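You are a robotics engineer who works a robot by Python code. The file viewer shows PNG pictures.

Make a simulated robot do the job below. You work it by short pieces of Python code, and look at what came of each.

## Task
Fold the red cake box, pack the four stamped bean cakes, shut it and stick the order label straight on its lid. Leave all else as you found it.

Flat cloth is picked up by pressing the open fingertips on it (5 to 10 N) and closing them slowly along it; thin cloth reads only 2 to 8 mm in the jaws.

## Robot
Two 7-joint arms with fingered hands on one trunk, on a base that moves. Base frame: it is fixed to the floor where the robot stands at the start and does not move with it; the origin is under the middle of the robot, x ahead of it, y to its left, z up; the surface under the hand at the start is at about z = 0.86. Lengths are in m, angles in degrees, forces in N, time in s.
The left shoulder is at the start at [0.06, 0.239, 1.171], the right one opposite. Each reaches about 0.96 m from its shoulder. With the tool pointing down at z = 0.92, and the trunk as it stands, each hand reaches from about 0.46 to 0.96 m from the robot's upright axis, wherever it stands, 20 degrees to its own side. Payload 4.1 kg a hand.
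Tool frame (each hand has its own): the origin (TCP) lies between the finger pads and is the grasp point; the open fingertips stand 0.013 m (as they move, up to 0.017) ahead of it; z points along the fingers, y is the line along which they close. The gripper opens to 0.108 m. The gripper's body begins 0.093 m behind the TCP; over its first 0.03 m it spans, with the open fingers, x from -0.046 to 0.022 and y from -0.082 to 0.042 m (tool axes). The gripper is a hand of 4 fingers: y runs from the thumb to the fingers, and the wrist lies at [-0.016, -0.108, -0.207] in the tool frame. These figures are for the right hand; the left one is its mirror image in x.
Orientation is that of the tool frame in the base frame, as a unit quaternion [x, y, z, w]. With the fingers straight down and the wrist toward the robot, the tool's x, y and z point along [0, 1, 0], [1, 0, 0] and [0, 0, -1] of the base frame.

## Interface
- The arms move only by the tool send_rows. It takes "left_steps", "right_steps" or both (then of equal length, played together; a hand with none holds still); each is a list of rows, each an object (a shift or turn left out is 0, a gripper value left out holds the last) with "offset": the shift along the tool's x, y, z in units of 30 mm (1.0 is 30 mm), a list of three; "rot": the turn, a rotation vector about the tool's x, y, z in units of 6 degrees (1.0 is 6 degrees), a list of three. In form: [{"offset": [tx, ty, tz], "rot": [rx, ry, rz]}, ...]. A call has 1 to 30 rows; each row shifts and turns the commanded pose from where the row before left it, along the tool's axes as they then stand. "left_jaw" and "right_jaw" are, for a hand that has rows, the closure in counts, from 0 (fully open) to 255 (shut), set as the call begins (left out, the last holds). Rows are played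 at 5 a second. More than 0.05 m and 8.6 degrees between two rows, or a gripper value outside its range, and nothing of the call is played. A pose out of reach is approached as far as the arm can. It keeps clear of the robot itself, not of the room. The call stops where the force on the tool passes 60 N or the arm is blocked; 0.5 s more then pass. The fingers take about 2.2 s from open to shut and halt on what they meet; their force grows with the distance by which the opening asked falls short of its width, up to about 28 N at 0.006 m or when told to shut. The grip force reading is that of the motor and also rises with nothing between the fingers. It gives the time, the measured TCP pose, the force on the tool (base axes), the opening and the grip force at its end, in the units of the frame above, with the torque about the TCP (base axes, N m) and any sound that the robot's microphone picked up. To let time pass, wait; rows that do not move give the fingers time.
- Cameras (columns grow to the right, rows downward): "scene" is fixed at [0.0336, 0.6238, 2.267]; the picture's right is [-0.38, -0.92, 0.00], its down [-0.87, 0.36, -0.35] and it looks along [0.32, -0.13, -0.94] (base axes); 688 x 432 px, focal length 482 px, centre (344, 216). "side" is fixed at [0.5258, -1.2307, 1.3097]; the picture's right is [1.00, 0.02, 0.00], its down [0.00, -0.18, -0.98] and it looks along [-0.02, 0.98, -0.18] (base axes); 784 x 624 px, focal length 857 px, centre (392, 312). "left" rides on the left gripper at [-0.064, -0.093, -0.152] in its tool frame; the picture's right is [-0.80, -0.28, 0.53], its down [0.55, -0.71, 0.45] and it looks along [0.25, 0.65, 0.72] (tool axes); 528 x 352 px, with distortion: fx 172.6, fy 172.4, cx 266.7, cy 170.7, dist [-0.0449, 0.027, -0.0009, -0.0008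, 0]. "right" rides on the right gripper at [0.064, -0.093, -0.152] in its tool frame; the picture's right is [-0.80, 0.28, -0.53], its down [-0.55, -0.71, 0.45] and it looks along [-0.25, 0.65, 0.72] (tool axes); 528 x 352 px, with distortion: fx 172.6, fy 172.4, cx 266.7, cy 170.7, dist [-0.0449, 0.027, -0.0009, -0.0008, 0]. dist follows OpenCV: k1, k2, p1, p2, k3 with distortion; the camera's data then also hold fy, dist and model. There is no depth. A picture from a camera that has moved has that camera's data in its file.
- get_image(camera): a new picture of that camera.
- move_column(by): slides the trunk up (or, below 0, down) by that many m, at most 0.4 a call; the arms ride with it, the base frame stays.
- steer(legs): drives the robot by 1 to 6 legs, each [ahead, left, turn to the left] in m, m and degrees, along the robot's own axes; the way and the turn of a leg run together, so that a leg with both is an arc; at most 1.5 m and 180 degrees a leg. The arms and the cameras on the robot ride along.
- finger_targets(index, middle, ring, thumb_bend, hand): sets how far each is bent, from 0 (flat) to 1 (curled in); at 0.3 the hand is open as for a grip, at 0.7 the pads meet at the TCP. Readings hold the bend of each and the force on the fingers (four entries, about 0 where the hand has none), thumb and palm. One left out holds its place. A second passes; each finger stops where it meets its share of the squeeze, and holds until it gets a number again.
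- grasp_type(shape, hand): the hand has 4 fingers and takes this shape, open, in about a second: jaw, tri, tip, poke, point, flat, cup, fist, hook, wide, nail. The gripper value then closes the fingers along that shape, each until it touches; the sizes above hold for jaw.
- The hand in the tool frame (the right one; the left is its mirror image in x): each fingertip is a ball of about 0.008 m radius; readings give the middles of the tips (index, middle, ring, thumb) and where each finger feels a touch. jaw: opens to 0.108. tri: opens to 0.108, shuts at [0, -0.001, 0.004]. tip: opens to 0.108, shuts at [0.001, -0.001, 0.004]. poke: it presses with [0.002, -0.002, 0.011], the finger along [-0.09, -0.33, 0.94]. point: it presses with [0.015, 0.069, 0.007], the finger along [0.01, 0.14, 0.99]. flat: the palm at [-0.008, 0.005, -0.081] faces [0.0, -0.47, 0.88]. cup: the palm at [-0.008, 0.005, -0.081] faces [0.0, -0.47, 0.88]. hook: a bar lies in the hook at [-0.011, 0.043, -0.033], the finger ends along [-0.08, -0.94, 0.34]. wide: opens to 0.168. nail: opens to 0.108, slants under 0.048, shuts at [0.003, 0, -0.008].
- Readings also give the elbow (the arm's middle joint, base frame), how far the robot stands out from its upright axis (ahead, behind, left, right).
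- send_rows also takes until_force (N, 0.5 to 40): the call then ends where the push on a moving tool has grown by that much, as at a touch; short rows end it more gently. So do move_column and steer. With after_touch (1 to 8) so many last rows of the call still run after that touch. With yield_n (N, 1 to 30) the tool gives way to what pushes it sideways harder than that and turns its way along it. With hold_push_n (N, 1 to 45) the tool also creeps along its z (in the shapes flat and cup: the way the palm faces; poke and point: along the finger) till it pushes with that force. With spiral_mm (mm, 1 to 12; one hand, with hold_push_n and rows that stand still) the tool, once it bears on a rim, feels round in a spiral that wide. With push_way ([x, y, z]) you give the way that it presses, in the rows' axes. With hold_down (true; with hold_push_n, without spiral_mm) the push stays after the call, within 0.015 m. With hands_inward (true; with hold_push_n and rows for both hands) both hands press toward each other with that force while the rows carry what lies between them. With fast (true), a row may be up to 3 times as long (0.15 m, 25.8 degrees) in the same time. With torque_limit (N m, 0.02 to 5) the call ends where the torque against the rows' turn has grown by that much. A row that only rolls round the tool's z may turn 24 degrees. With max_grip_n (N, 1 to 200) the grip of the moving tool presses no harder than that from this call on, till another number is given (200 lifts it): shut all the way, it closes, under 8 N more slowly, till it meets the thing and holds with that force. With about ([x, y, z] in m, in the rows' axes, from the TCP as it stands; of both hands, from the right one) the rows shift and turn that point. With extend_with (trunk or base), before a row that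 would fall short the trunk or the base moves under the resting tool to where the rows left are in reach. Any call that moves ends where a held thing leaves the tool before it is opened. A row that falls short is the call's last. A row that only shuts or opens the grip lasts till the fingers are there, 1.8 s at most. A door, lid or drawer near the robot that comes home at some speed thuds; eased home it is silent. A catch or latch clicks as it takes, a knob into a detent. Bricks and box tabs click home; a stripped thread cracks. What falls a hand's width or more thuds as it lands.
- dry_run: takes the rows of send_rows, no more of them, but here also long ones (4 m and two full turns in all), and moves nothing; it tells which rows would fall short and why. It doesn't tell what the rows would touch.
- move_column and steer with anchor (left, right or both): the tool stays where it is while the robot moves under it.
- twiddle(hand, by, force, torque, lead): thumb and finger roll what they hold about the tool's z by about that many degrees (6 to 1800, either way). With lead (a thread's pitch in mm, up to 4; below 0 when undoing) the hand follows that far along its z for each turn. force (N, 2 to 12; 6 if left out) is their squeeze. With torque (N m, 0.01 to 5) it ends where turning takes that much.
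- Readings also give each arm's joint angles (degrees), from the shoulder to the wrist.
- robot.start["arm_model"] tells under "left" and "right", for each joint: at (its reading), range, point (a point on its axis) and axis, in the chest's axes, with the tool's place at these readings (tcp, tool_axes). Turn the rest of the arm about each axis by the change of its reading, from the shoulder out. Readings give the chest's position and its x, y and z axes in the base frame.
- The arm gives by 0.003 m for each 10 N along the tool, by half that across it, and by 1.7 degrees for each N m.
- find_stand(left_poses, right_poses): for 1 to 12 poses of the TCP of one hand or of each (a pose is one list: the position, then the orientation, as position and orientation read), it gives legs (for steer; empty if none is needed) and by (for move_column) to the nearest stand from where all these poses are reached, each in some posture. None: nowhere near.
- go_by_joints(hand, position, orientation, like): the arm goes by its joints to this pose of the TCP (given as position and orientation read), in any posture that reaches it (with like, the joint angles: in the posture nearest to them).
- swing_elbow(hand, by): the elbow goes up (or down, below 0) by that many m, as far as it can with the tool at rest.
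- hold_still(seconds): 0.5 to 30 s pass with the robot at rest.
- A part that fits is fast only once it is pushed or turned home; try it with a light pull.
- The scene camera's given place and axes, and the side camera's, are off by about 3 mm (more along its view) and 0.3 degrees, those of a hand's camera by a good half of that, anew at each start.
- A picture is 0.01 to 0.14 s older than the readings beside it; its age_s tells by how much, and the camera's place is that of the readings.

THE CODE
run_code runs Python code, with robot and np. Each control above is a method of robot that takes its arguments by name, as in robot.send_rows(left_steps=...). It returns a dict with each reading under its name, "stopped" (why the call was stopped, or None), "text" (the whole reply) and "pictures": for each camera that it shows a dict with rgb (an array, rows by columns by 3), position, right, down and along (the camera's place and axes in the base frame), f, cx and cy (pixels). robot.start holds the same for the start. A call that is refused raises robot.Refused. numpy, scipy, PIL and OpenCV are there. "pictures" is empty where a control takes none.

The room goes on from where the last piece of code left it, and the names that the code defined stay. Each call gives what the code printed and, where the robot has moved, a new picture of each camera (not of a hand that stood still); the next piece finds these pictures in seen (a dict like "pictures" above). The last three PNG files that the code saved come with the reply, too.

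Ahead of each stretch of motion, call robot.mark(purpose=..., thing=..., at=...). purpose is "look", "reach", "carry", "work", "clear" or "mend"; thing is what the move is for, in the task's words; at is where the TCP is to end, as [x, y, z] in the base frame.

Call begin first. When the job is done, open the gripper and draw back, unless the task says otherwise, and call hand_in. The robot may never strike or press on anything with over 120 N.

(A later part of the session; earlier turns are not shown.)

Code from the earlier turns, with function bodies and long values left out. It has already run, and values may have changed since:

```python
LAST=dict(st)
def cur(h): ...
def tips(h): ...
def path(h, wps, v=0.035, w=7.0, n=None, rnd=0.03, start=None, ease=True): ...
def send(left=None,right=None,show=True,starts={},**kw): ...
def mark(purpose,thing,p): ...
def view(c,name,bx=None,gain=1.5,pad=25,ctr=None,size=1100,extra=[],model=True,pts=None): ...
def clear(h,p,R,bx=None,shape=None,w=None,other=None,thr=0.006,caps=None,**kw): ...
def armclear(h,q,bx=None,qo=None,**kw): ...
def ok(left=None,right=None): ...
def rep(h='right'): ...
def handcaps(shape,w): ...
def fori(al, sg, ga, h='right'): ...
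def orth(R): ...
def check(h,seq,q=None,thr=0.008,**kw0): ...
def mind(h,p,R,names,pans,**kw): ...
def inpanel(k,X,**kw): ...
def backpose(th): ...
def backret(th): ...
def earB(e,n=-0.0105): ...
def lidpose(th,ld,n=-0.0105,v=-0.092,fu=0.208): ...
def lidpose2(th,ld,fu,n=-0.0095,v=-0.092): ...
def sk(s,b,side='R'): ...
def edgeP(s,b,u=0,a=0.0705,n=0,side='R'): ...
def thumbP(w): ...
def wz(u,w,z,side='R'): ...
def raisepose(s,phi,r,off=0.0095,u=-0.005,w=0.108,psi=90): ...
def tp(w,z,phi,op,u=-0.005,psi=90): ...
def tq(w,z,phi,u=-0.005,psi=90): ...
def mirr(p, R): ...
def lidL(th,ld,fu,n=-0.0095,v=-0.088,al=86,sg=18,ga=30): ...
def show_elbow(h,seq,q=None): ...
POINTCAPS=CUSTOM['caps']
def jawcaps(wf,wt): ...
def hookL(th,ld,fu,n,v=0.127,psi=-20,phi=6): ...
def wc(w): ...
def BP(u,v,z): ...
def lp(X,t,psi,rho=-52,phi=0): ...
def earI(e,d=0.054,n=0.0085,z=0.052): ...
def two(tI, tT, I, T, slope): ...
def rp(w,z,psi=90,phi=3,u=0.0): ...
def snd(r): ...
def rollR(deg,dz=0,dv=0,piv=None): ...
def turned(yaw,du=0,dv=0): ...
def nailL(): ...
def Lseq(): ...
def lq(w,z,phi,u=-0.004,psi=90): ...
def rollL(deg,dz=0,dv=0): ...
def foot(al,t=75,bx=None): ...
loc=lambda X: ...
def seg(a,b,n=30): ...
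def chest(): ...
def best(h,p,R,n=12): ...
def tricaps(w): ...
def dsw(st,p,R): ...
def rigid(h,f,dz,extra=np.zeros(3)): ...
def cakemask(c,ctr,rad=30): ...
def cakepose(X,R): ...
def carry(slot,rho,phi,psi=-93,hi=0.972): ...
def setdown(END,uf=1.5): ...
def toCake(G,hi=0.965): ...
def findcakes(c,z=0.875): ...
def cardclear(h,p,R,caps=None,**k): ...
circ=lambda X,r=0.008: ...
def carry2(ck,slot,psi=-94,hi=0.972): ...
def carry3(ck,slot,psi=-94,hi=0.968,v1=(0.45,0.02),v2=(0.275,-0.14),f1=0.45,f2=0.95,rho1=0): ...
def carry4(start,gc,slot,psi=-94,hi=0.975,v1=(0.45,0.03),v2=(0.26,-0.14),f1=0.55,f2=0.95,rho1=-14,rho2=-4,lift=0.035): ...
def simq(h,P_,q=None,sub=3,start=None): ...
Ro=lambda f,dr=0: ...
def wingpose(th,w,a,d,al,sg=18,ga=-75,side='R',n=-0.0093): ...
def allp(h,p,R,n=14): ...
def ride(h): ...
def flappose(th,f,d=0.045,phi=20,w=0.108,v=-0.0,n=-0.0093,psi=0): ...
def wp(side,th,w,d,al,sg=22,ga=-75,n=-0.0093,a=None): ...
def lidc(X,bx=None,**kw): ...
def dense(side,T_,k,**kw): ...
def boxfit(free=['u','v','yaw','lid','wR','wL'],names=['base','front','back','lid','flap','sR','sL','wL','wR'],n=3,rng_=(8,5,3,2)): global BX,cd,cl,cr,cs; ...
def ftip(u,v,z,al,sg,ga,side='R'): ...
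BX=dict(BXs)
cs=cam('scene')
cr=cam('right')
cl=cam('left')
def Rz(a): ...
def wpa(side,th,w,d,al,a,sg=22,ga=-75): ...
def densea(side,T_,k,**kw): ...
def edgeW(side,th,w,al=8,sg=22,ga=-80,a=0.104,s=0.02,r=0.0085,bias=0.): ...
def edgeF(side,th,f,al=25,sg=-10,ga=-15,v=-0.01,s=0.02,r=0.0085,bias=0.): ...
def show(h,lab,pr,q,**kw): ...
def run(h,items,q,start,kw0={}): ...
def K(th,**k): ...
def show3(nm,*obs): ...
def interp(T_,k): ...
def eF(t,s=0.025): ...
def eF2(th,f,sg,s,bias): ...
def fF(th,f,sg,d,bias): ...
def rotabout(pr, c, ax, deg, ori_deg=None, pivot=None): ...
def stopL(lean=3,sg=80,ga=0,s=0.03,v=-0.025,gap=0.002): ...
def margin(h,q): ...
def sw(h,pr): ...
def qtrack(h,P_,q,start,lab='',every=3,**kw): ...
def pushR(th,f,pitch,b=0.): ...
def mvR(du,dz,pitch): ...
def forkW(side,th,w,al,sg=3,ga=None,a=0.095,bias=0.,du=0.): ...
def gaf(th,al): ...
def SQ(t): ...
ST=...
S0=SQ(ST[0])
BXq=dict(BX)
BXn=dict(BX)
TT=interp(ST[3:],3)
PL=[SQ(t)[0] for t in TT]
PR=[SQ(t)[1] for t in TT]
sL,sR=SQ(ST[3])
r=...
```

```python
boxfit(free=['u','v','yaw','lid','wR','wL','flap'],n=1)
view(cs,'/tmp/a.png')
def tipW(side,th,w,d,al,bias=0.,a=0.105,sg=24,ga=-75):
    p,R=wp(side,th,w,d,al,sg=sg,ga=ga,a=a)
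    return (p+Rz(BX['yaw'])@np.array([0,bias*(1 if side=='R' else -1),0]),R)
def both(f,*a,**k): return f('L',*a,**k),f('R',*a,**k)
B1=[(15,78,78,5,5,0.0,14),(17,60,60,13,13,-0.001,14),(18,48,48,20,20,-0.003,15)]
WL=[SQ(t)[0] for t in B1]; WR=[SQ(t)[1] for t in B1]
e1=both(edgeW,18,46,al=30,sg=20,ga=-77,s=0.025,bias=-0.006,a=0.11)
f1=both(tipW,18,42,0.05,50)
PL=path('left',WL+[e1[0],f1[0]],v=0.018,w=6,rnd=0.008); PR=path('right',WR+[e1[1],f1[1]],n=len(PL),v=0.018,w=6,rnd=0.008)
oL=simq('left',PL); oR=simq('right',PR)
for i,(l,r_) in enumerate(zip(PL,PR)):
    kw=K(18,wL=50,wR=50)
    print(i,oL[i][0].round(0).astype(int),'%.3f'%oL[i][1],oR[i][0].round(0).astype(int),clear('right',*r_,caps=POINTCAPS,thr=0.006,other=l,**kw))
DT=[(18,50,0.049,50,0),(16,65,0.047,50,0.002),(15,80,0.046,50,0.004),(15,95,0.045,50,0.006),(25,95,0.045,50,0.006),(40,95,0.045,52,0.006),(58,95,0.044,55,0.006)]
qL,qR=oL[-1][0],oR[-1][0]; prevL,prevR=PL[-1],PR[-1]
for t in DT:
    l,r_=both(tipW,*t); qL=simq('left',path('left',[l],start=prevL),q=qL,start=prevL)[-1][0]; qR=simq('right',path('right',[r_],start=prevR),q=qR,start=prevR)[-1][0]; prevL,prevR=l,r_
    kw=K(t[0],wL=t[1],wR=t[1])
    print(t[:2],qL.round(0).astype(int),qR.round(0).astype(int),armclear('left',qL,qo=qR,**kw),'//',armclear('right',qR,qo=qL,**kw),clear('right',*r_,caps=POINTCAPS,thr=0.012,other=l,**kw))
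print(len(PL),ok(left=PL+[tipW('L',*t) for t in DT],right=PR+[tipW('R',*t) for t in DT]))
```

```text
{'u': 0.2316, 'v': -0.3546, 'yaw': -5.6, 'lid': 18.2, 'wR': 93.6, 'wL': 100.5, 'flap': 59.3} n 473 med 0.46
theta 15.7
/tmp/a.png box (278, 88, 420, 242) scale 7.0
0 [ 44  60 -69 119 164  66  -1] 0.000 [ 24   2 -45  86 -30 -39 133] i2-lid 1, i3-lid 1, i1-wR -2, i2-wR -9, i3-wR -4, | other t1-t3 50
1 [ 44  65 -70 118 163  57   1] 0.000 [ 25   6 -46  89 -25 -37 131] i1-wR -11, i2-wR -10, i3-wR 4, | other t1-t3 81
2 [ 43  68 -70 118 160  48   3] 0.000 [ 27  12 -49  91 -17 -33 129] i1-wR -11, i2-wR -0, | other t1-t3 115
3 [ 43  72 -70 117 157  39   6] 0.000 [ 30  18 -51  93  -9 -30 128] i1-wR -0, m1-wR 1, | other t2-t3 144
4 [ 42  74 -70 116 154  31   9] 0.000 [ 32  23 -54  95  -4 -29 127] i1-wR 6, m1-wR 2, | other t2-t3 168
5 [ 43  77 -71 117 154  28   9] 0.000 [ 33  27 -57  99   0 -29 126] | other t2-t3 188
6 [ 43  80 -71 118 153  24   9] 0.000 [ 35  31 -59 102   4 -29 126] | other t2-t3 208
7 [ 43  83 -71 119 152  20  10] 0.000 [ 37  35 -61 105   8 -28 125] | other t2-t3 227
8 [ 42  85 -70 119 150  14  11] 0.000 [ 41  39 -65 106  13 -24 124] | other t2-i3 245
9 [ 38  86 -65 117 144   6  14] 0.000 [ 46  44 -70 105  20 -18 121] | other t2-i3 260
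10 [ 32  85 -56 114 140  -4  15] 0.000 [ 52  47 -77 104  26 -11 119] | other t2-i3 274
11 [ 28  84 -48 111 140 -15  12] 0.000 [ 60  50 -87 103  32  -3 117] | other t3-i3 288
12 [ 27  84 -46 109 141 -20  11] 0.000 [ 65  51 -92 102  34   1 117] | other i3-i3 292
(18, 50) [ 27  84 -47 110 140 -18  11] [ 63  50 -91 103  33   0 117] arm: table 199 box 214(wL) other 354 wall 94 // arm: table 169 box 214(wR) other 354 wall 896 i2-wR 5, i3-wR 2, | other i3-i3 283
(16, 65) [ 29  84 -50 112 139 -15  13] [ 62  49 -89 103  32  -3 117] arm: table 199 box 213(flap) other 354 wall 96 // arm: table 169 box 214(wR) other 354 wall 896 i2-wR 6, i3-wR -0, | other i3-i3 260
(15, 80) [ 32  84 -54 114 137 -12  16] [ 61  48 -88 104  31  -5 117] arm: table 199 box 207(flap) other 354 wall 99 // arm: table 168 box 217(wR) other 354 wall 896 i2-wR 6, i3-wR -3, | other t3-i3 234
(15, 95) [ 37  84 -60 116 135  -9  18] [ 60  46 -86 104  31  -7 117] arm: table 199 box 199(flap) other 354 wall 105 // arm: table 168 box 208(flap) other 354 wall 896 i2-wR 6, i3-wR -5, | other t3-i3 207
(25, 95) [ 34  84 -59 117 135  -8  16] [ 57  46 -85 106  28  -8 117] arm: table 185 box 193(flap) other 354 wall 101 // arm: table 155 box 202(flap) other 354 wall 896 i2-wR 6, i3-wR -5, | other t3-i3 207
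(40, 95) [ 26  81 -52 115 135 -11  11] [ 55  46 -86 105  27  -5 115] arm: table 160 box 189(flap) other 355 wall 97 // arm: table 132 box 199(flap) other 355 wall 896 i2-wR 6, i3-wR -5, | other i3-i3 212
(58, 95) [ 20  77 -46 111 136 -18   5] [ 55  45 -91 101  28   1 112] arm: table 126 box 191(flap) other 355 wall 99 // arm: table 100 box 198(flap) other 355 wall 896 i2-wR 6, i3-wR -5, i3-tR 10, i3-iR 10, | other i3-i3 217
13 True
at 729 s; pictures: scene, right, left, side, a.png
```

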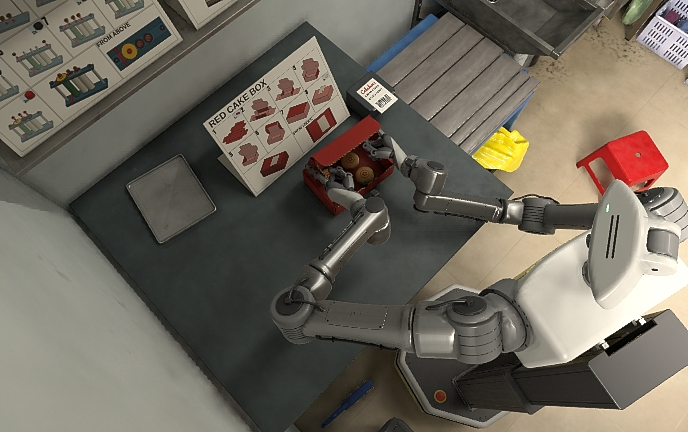

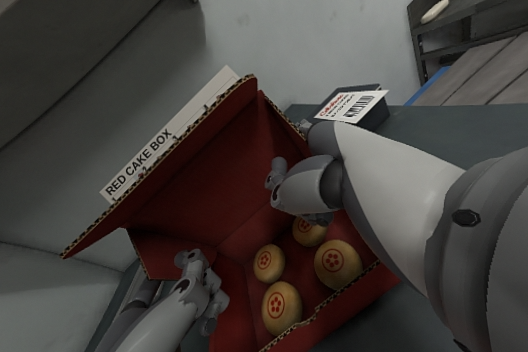

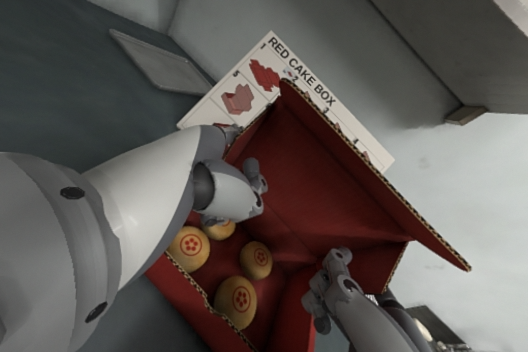

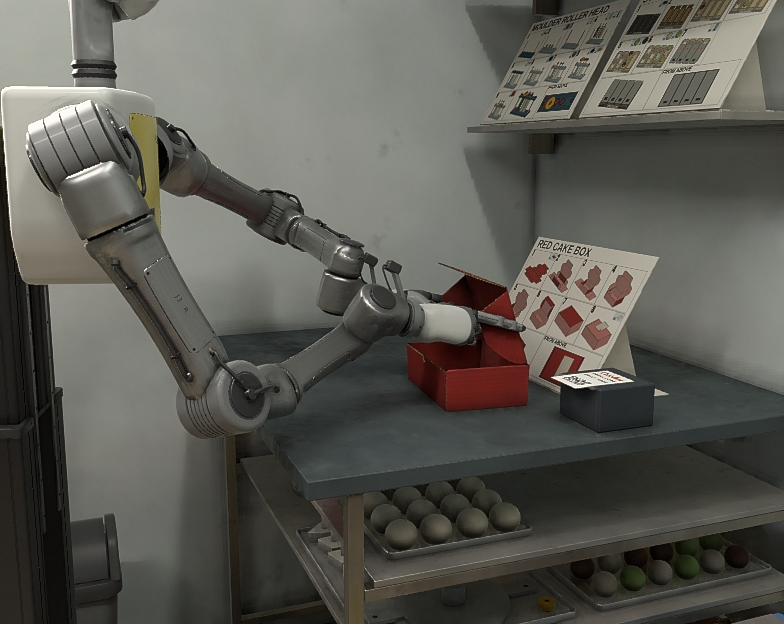

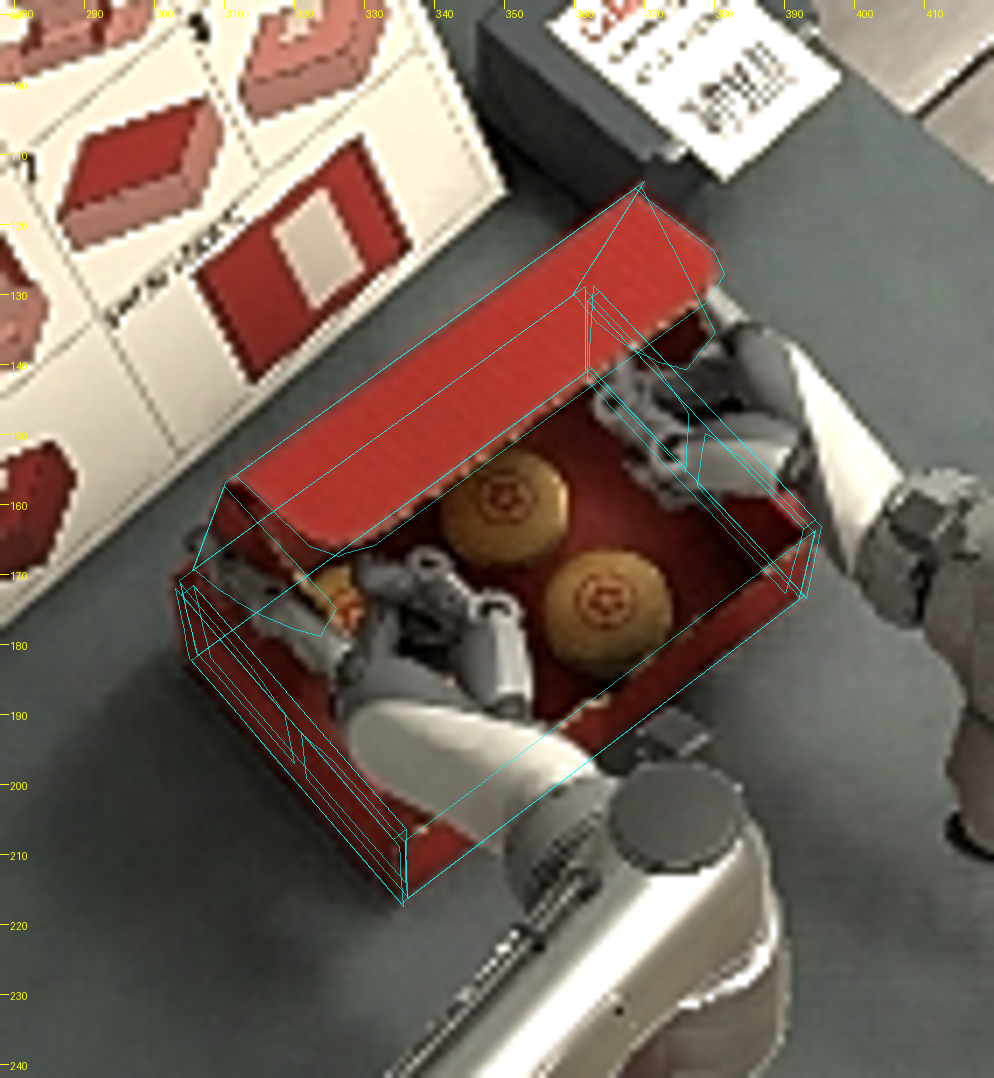

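```python
boxfit(free=['u','v','yaw','lid','wR','wL','flap'],n=1,rng_=(6,3,2))
WL=[SQ(t)[0] for t in B1]; WR=[SQ(t)[1] for t in B1]
e1=both(edgeW,18,44,al=30,sg=20,ga=-77,s=0.025,bias=-0.009,a=0.11)
f1=both(tipW,18,36,0.05,52)
PL=path('left',WL+[e1[0],f1[0]],v=0.018,w=6,rnd=0.008); PR=path('right',WR+[e1[1],f1[1]],n=len(PL),v=0.018,w=6,rnd=0.008)
if ok(left=PL,right=PR):
    mark('work','red cake box: take the wings between the fingertips',PR[-1][0])
    r=send(left=PL,right=PR); snd(r)
    BX.update(wL=52,wR=52,lid=20,flap=55)
    boxfit(free=['u','v','yaw','lid','wR','wL','flap']); rep('left'); rep('right')
    print(clear('left',*cur('left'),caps=POINTCAPS,thr=0.02),'//',clear('right',*cur('right'),caps=POINTCAPS,thr=0.02))
    view(cs,'/tmp/a.png'); view(cl,'/tmp/b.png',gain=2); view(cr,'/tmp/c.png',gain=2)
```

```text
{'u': 0.2316, 'v': -0.3547, 'yaw': -5.6, 'lid': 18.4, 'wR': 93.7, 'wL': 100.3, 'flap': 58.9} n 474 med 0.45
theta 15.9
t 731.9 stopped: None
  > left joints allow a turn about the tool's z of: [110.0, -180.0]
  > right joints allow a turn about the tool's z of: [50.0, -110.0]
l p [ 0.1721 -0.1918  1.024 ] ang [ -1.8 -16.  -61.7] F [-0.  -0.1  0.4] w 0.0537 ff [0.1, 0.1, 0.0, 0.1, 0.0, 0.0] q [ 24  82 -40 107 137 -25  12] elb [-0.13  0.19  1.27]
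r p [ 0.1421 -0.5029  1.0237] ang [ -9.2 -15.4  61.9] F [-0.3  0.4 -0.8] w 0.0505 ff [0.0, 0.0, 0.1, 0.0, 0.0, 0.0] q [ 68  51 -96 100  36   5 116] elb [-0.19 -0.89  1.26]
[] None None
{'u': 0.2378, 'v': -0.3482, 'yaw': -8.9, 'lid': 19.0, 'wR': 53.5, 'wL': 68.1, 'flap': 53.4} n 792 med 0.5
theta 16.5
l tips [[0.013, 0.1442, 0.1687], [-0.0529, 0.165, 0.1834]] touch []
r tips [[0.0303, -0.1579, 0.1703], [-0.0303, -0.1785, 0.1802]] touch []
i2-wL 19, i3-wL 12, | other i3-i3 295 // i3-wR 19, | other i3-i3 296
/tmp/a.png box (275, 90, 417, 241) scale 7.5
/tmp/b.png box (192, 77, 407, 266) scale 5.0
/tmp/c.png box (125, 84, 337, 270) scale 5.0
at 732 s; pictures: scene, right, left, side, a.png, b.png, c.png
```

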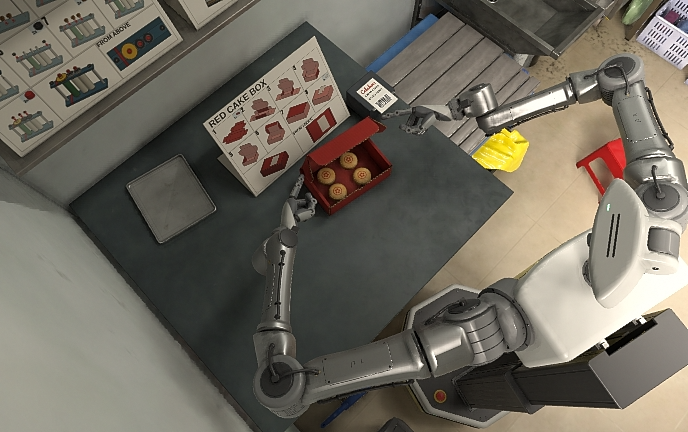

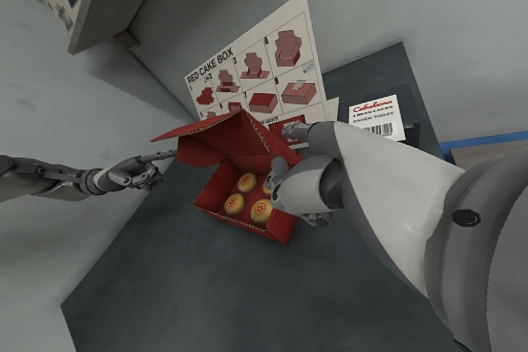

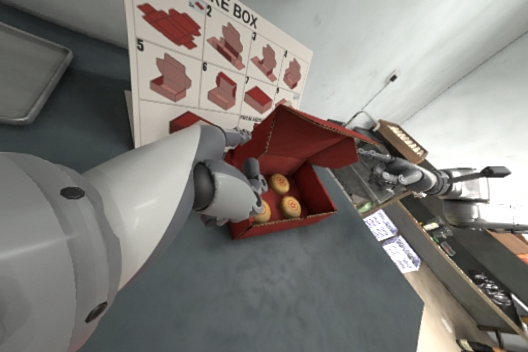

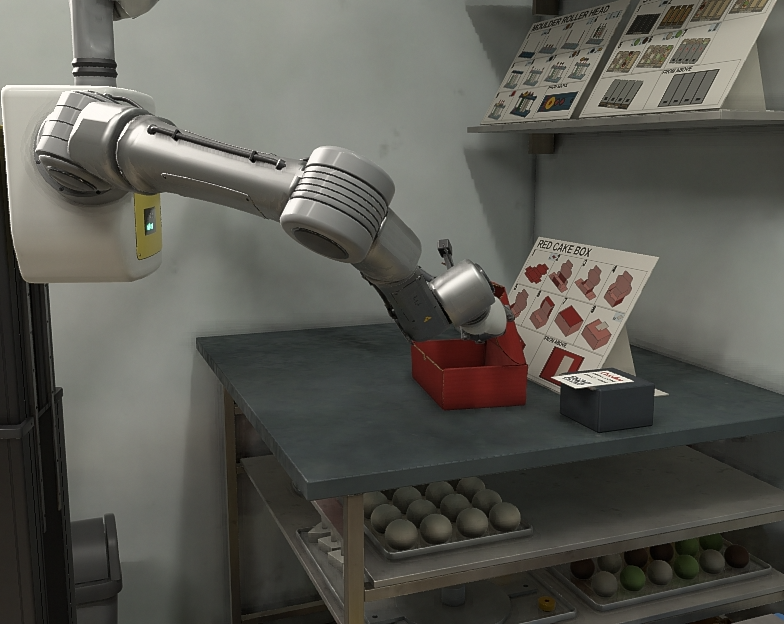

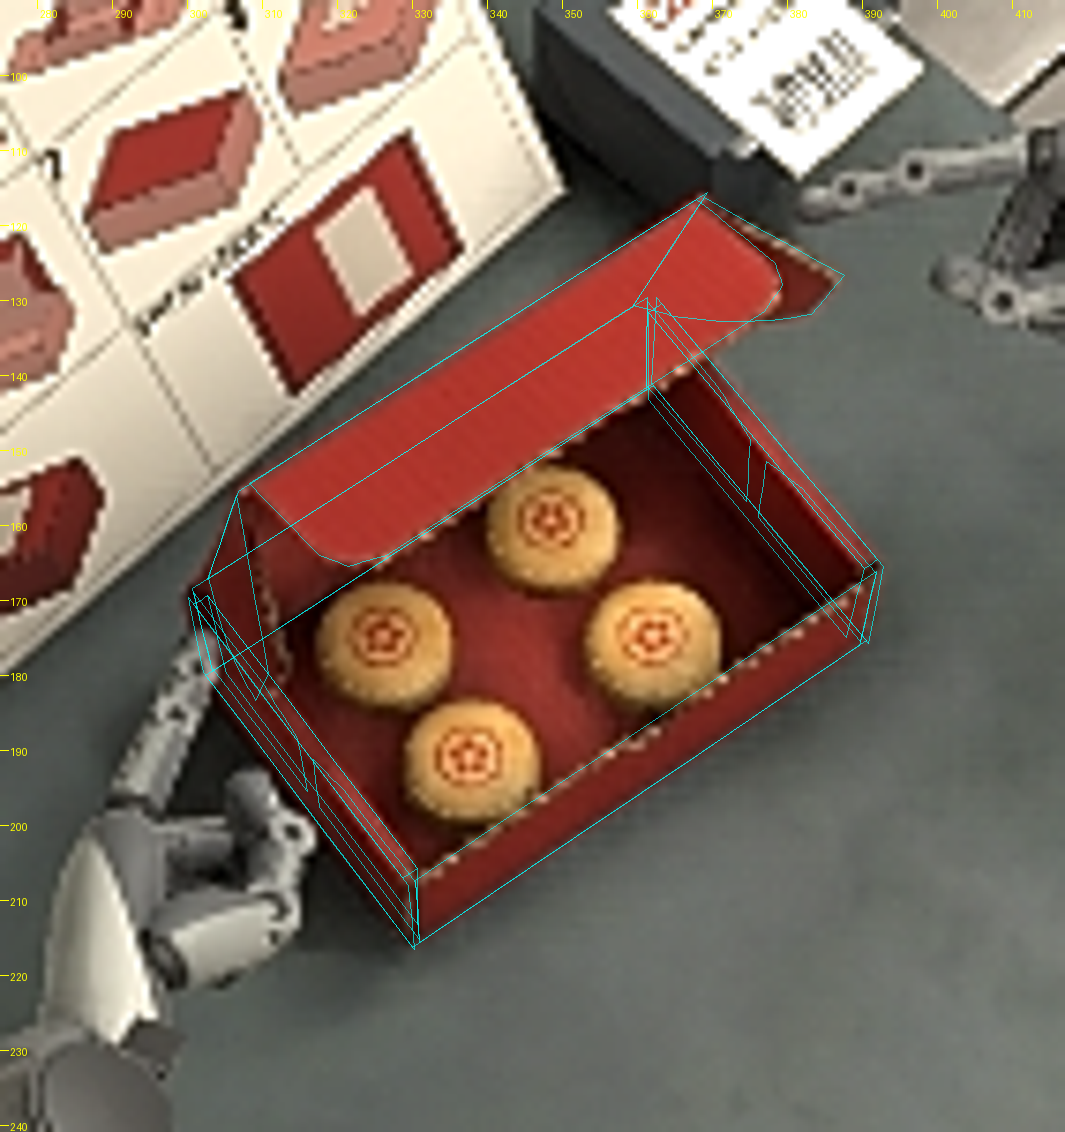

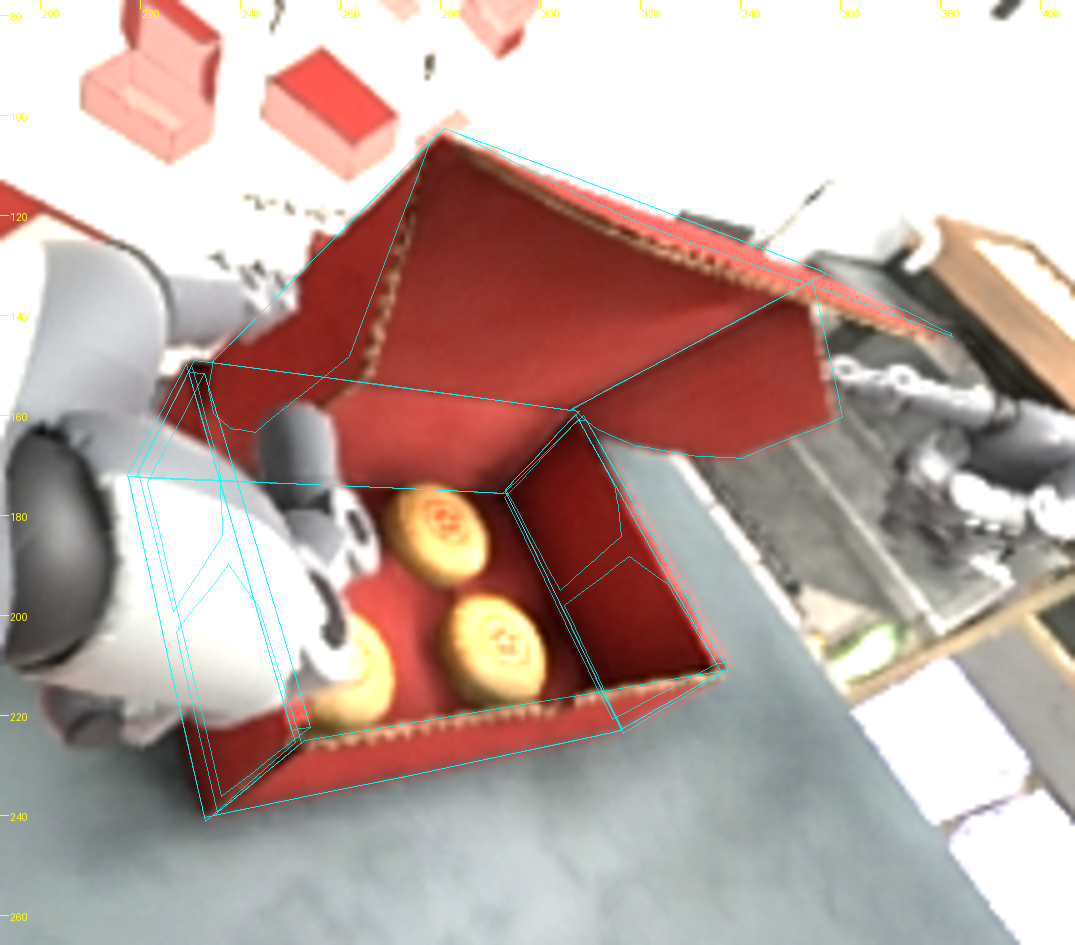

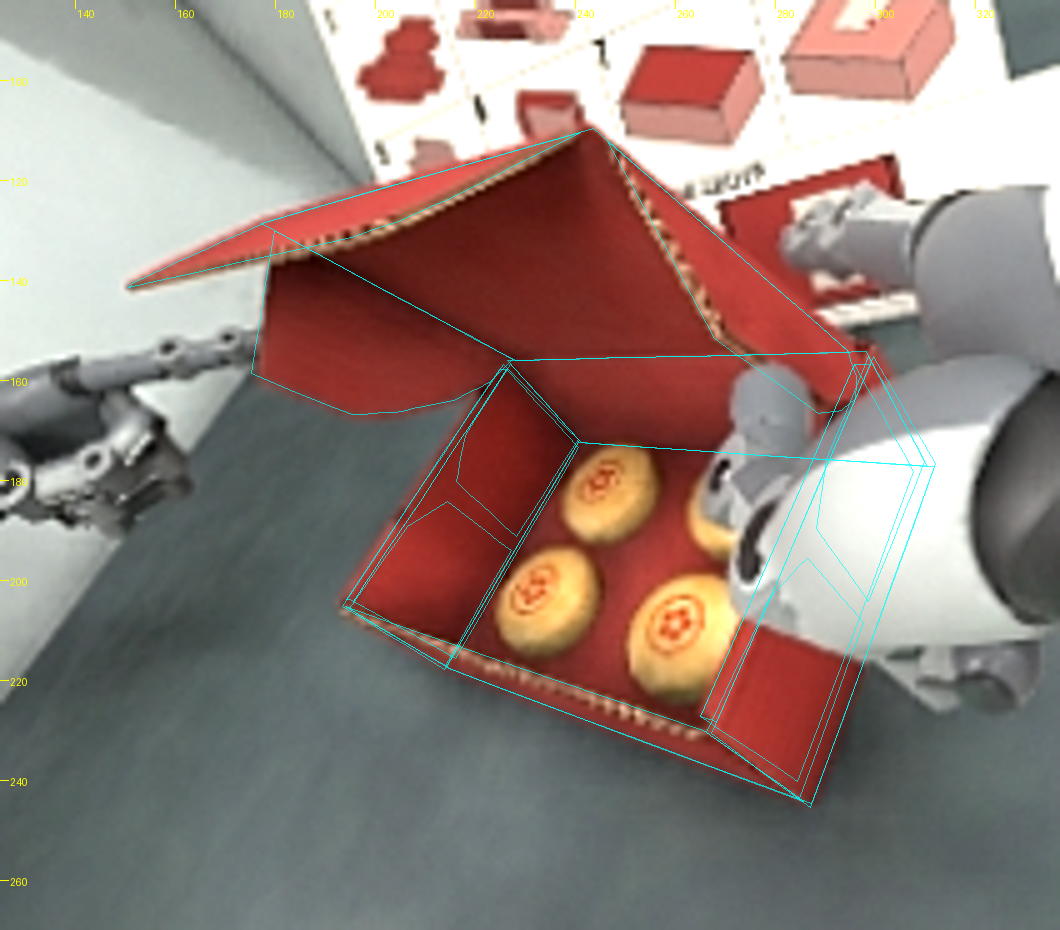

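```python
DT=[(16.5,66,52,0.048,50,0),(16,75,66,0.047,50,0.002),(15,85,81,0.046,50,0.004),(15,95,95,0.045,50,0.006)]
def DP(t): return tipW('L',t[0],t[1],t[3],t[4],t[5]),tipW('R',t[0],t[2],t[3],t[4],t[5])
D0=DP(DT[0]); TT=interp(DT,2)
PL=path('left',[D0[0]],n=3,ease=False)+[DP(t)[0] for t in TT]; PR=path('right',[D0[1]],n=3,ease=False)+[DP(t)[1] for t in TT]
if ok(left=PL,right=PR):
    mark('work','red cake box: squeeze the wings square',PR[-1][0])
    r=send(left=PL,right=PR); snd(r)
    BX.update(wL=93,wR=93,lid=18)
    boxfit(free=['u','v','yaw','lid','wR','wL','flap'],n=1,rng_=(6,3,2)); rep('left'); rep('right')
    print(lidc(tips('left')[0]),lidc(tips('right')[0]))
    view(cs,'/tmp/a.png'); view(cl,'/tmp/b.png',gain=2); view(cr,'/tmp/c.png',gain=2)
```

```text
t 734.2 stopped: None
  > left joints allow a turn about the tool's z of: [120.0, -180.0]
  > right joints allow a turn about the tool's z of: [170.0, -360.0]
l p [ 0.1631 -0.2244  1.0214] ang [ -1.9 -16.6 -61.7] F [0.6 1.3 0.6] w 0.0616 ff [1.3, 0.1, 0.0, 0.0, 0.0, 0.0] q [ 28  81 -47 111 132 -19  18] elb [-0.12  0.18  1.26]
r p [ 0.1283 -0.4426  1.0194] ang [-15.5 -16.3  61.5] F [-0.5 -1.6  0.5] w 0.0486 ff [1.7, 0.1, 0.0, 0.0, 0.0, 0.0] q [ 55  45 -80 107  28 -15 117] elb [-0.21 -0.88  1.18]
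[] None None
{'u': 0.239, 'v': -0.3548, 'yaw': -6.5, 'lid': 23.0, 'wR': 108.8, 'wL': 84.0, 'flap': -796.1} n 541 med 0.48
theta 20.5
l tips [[0.0232, 0.123, 0.1714], [-0.0527, 0.1397, 0.1806]] touch [[0.0209, 0.116, 0.1697], None, None, None]
r tips [[-0.0002, -0.1011, 0.1638], [-0.0615, -0.116, 0.1756]] touch [[0.0005, -0.0944, 0.1634], None, None, None]
[0.1107 0.123  0.019 ] [ 0.1117 -0.1011  0.0436]
/tmp/a.png box (276, 74, 418, 240) scale 6.5
/tmp/b.png box (177, 29, 374, 267) scale 4.5
/tmp/c.png box (158, 21, 359, 262) scale 4.5
at 735 s; pictures: scene, right, left, side, a.png, b.png, c.png
```

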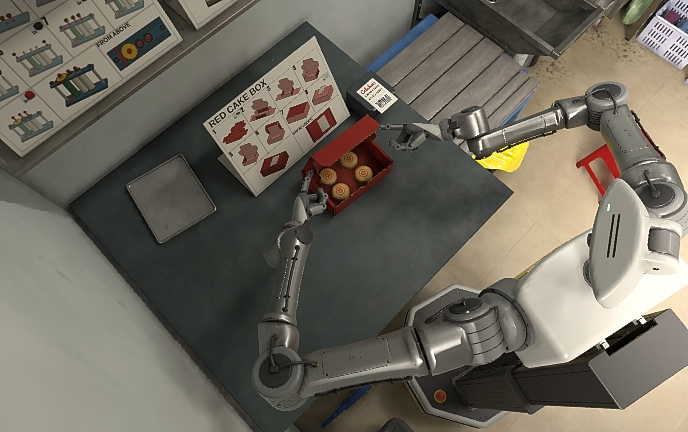

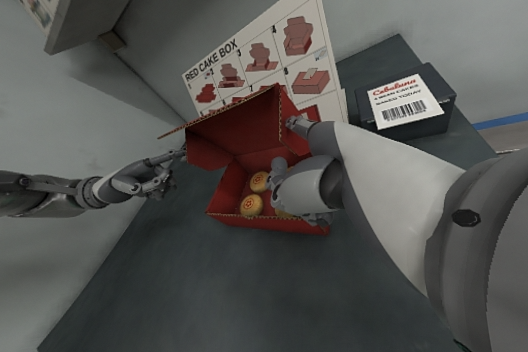

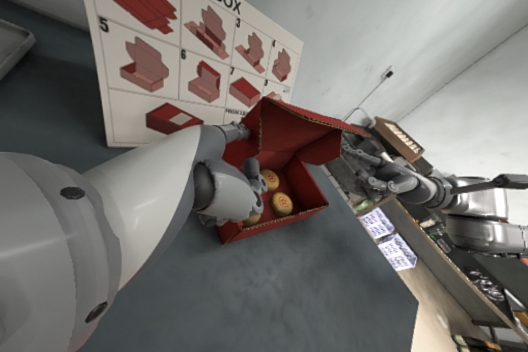

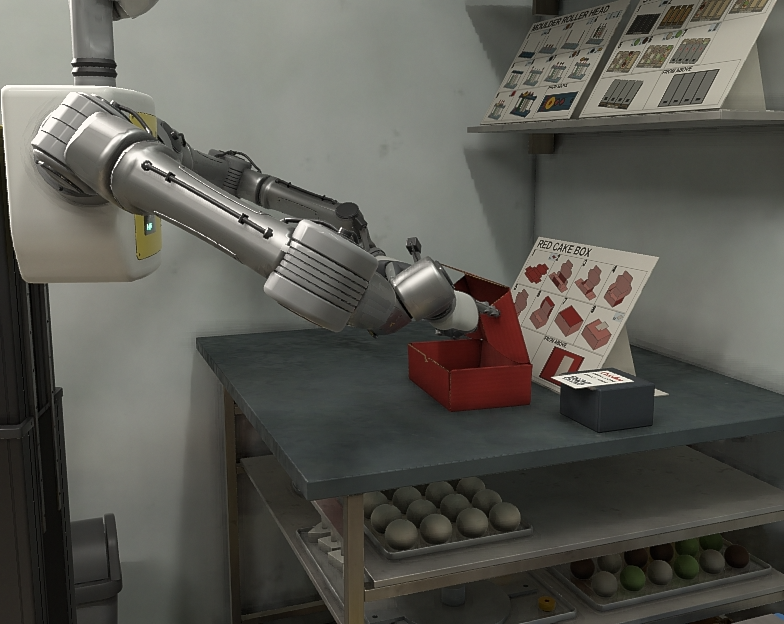

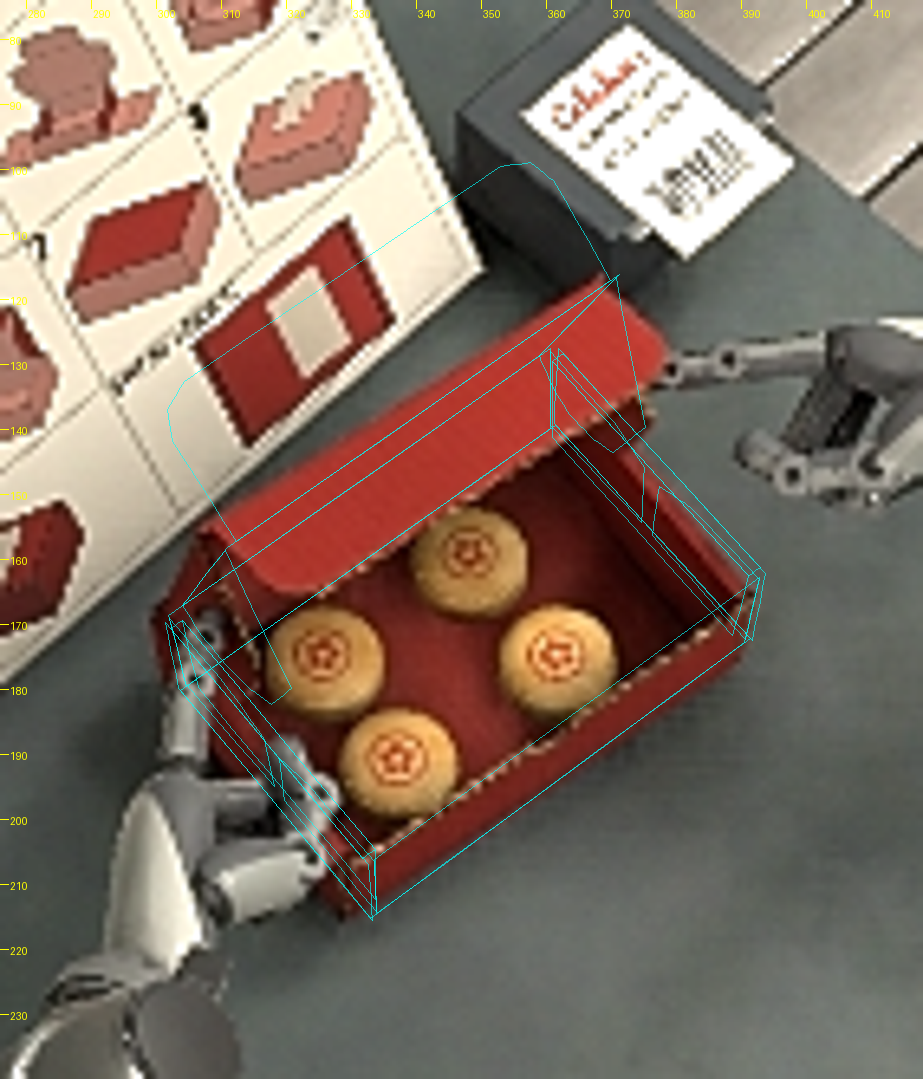

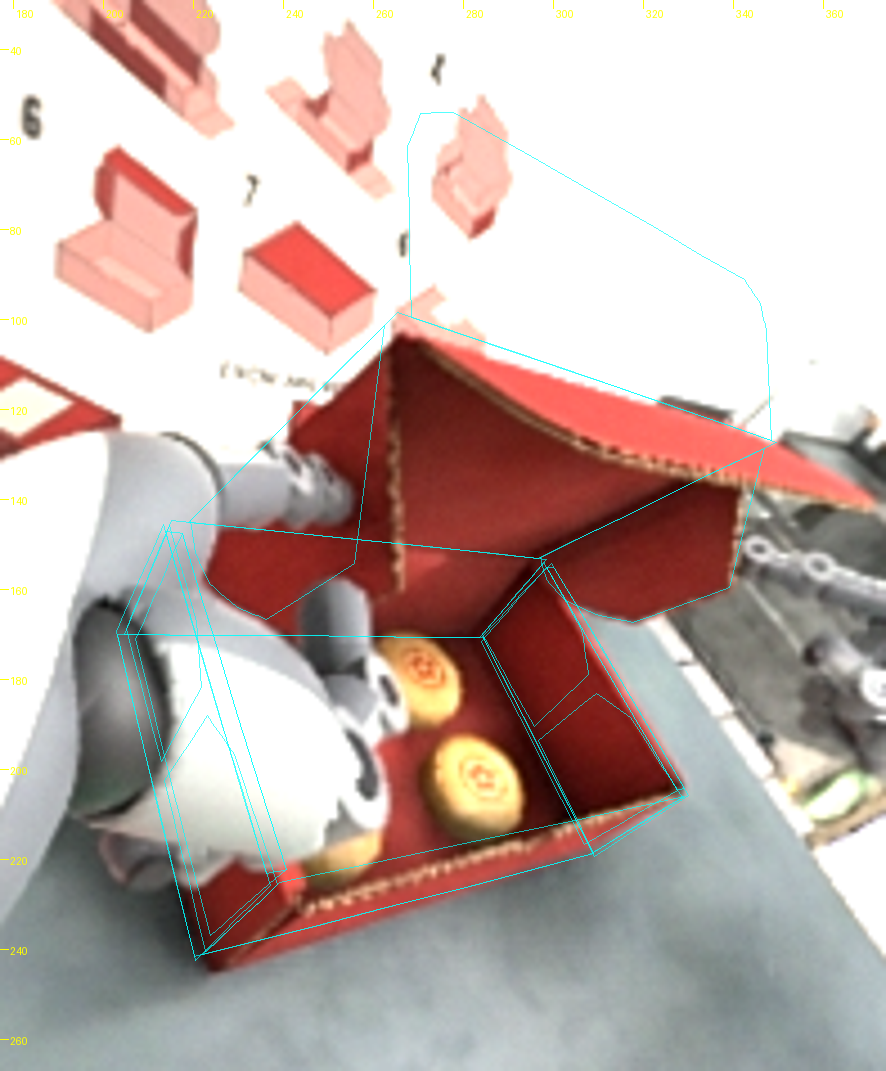

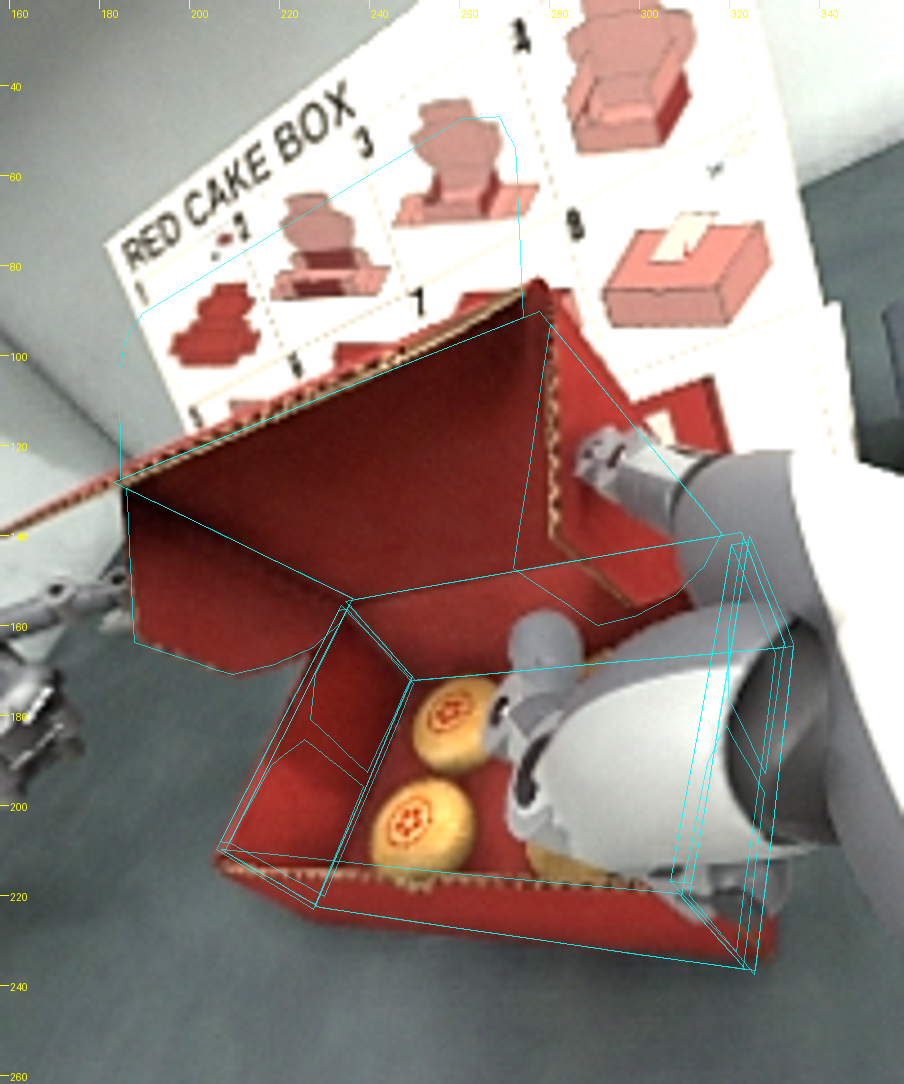

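```python
BX.update(u=0.238,v=-0.348,yaw=-9,lid=19,flap=55,wL=88,wR=88)
boxfit(free=['u','v','yaw','lid','wR','wL'],n=1,rng_=(4,3,2))
boxfit(free=['u','v','yaw','lid','wR','wL','flap'],n=1,rng_=(3,2)); rep('left'); rep('right')
print(lidc(tips('left')[0]),lidc(tips('right')[0]),LAST['left_fingertips'][0],LAST['right_fingertips'][0])
view(cs,'/tmp/a.png'); view(cl,'/tmp/b.png',gain=2); view(cr,'/tmp/c.png',gain=2)
```

```text
{'u': 0.2333, 'v': -0.3628, 'yaw': -2.4, 'lid': 17.5, 'wR': 72.8, 'wL': 69.9} n 503 med 0.6
theta 15.0
{'u': 0.2335, 'v': -0.3675, 'yaw': 0.3, 'lid': 15.7, 'wR': 77.1, 'wL': 66.5, 'flap': 60.6} n 257 med 0.91
theta 13.2
l tips [[0.043, 0.1321, 0.1714], [-0.0305, 0.1576, 0.1806]] touch [[0.0399, 0.1255, 0.1697], None, None, None]
r tips [[-0.0065, -0.0877, 0.1638], [-0.0692, -0.0953, 0.1756]] touch [[-0.005, -0.0811, 0.1634], None, None, None]
[0.1029 0.1321 0.0136] [ 0.1067 -0.0877  0.0635] [-0.0136, 0.1085, -0.0317] [0.0121, 0.0977, -0.0184]
/tmp/a.png box (281, 82, 421, 240) scale 7.0
/tmp/b.png box (182, 71, 396, 274) scale 5.0
/tmp/c.png box (138, 46, 364, 256) scale 5.0
at 740 s; pictures: a.png, b.png, c.png
```

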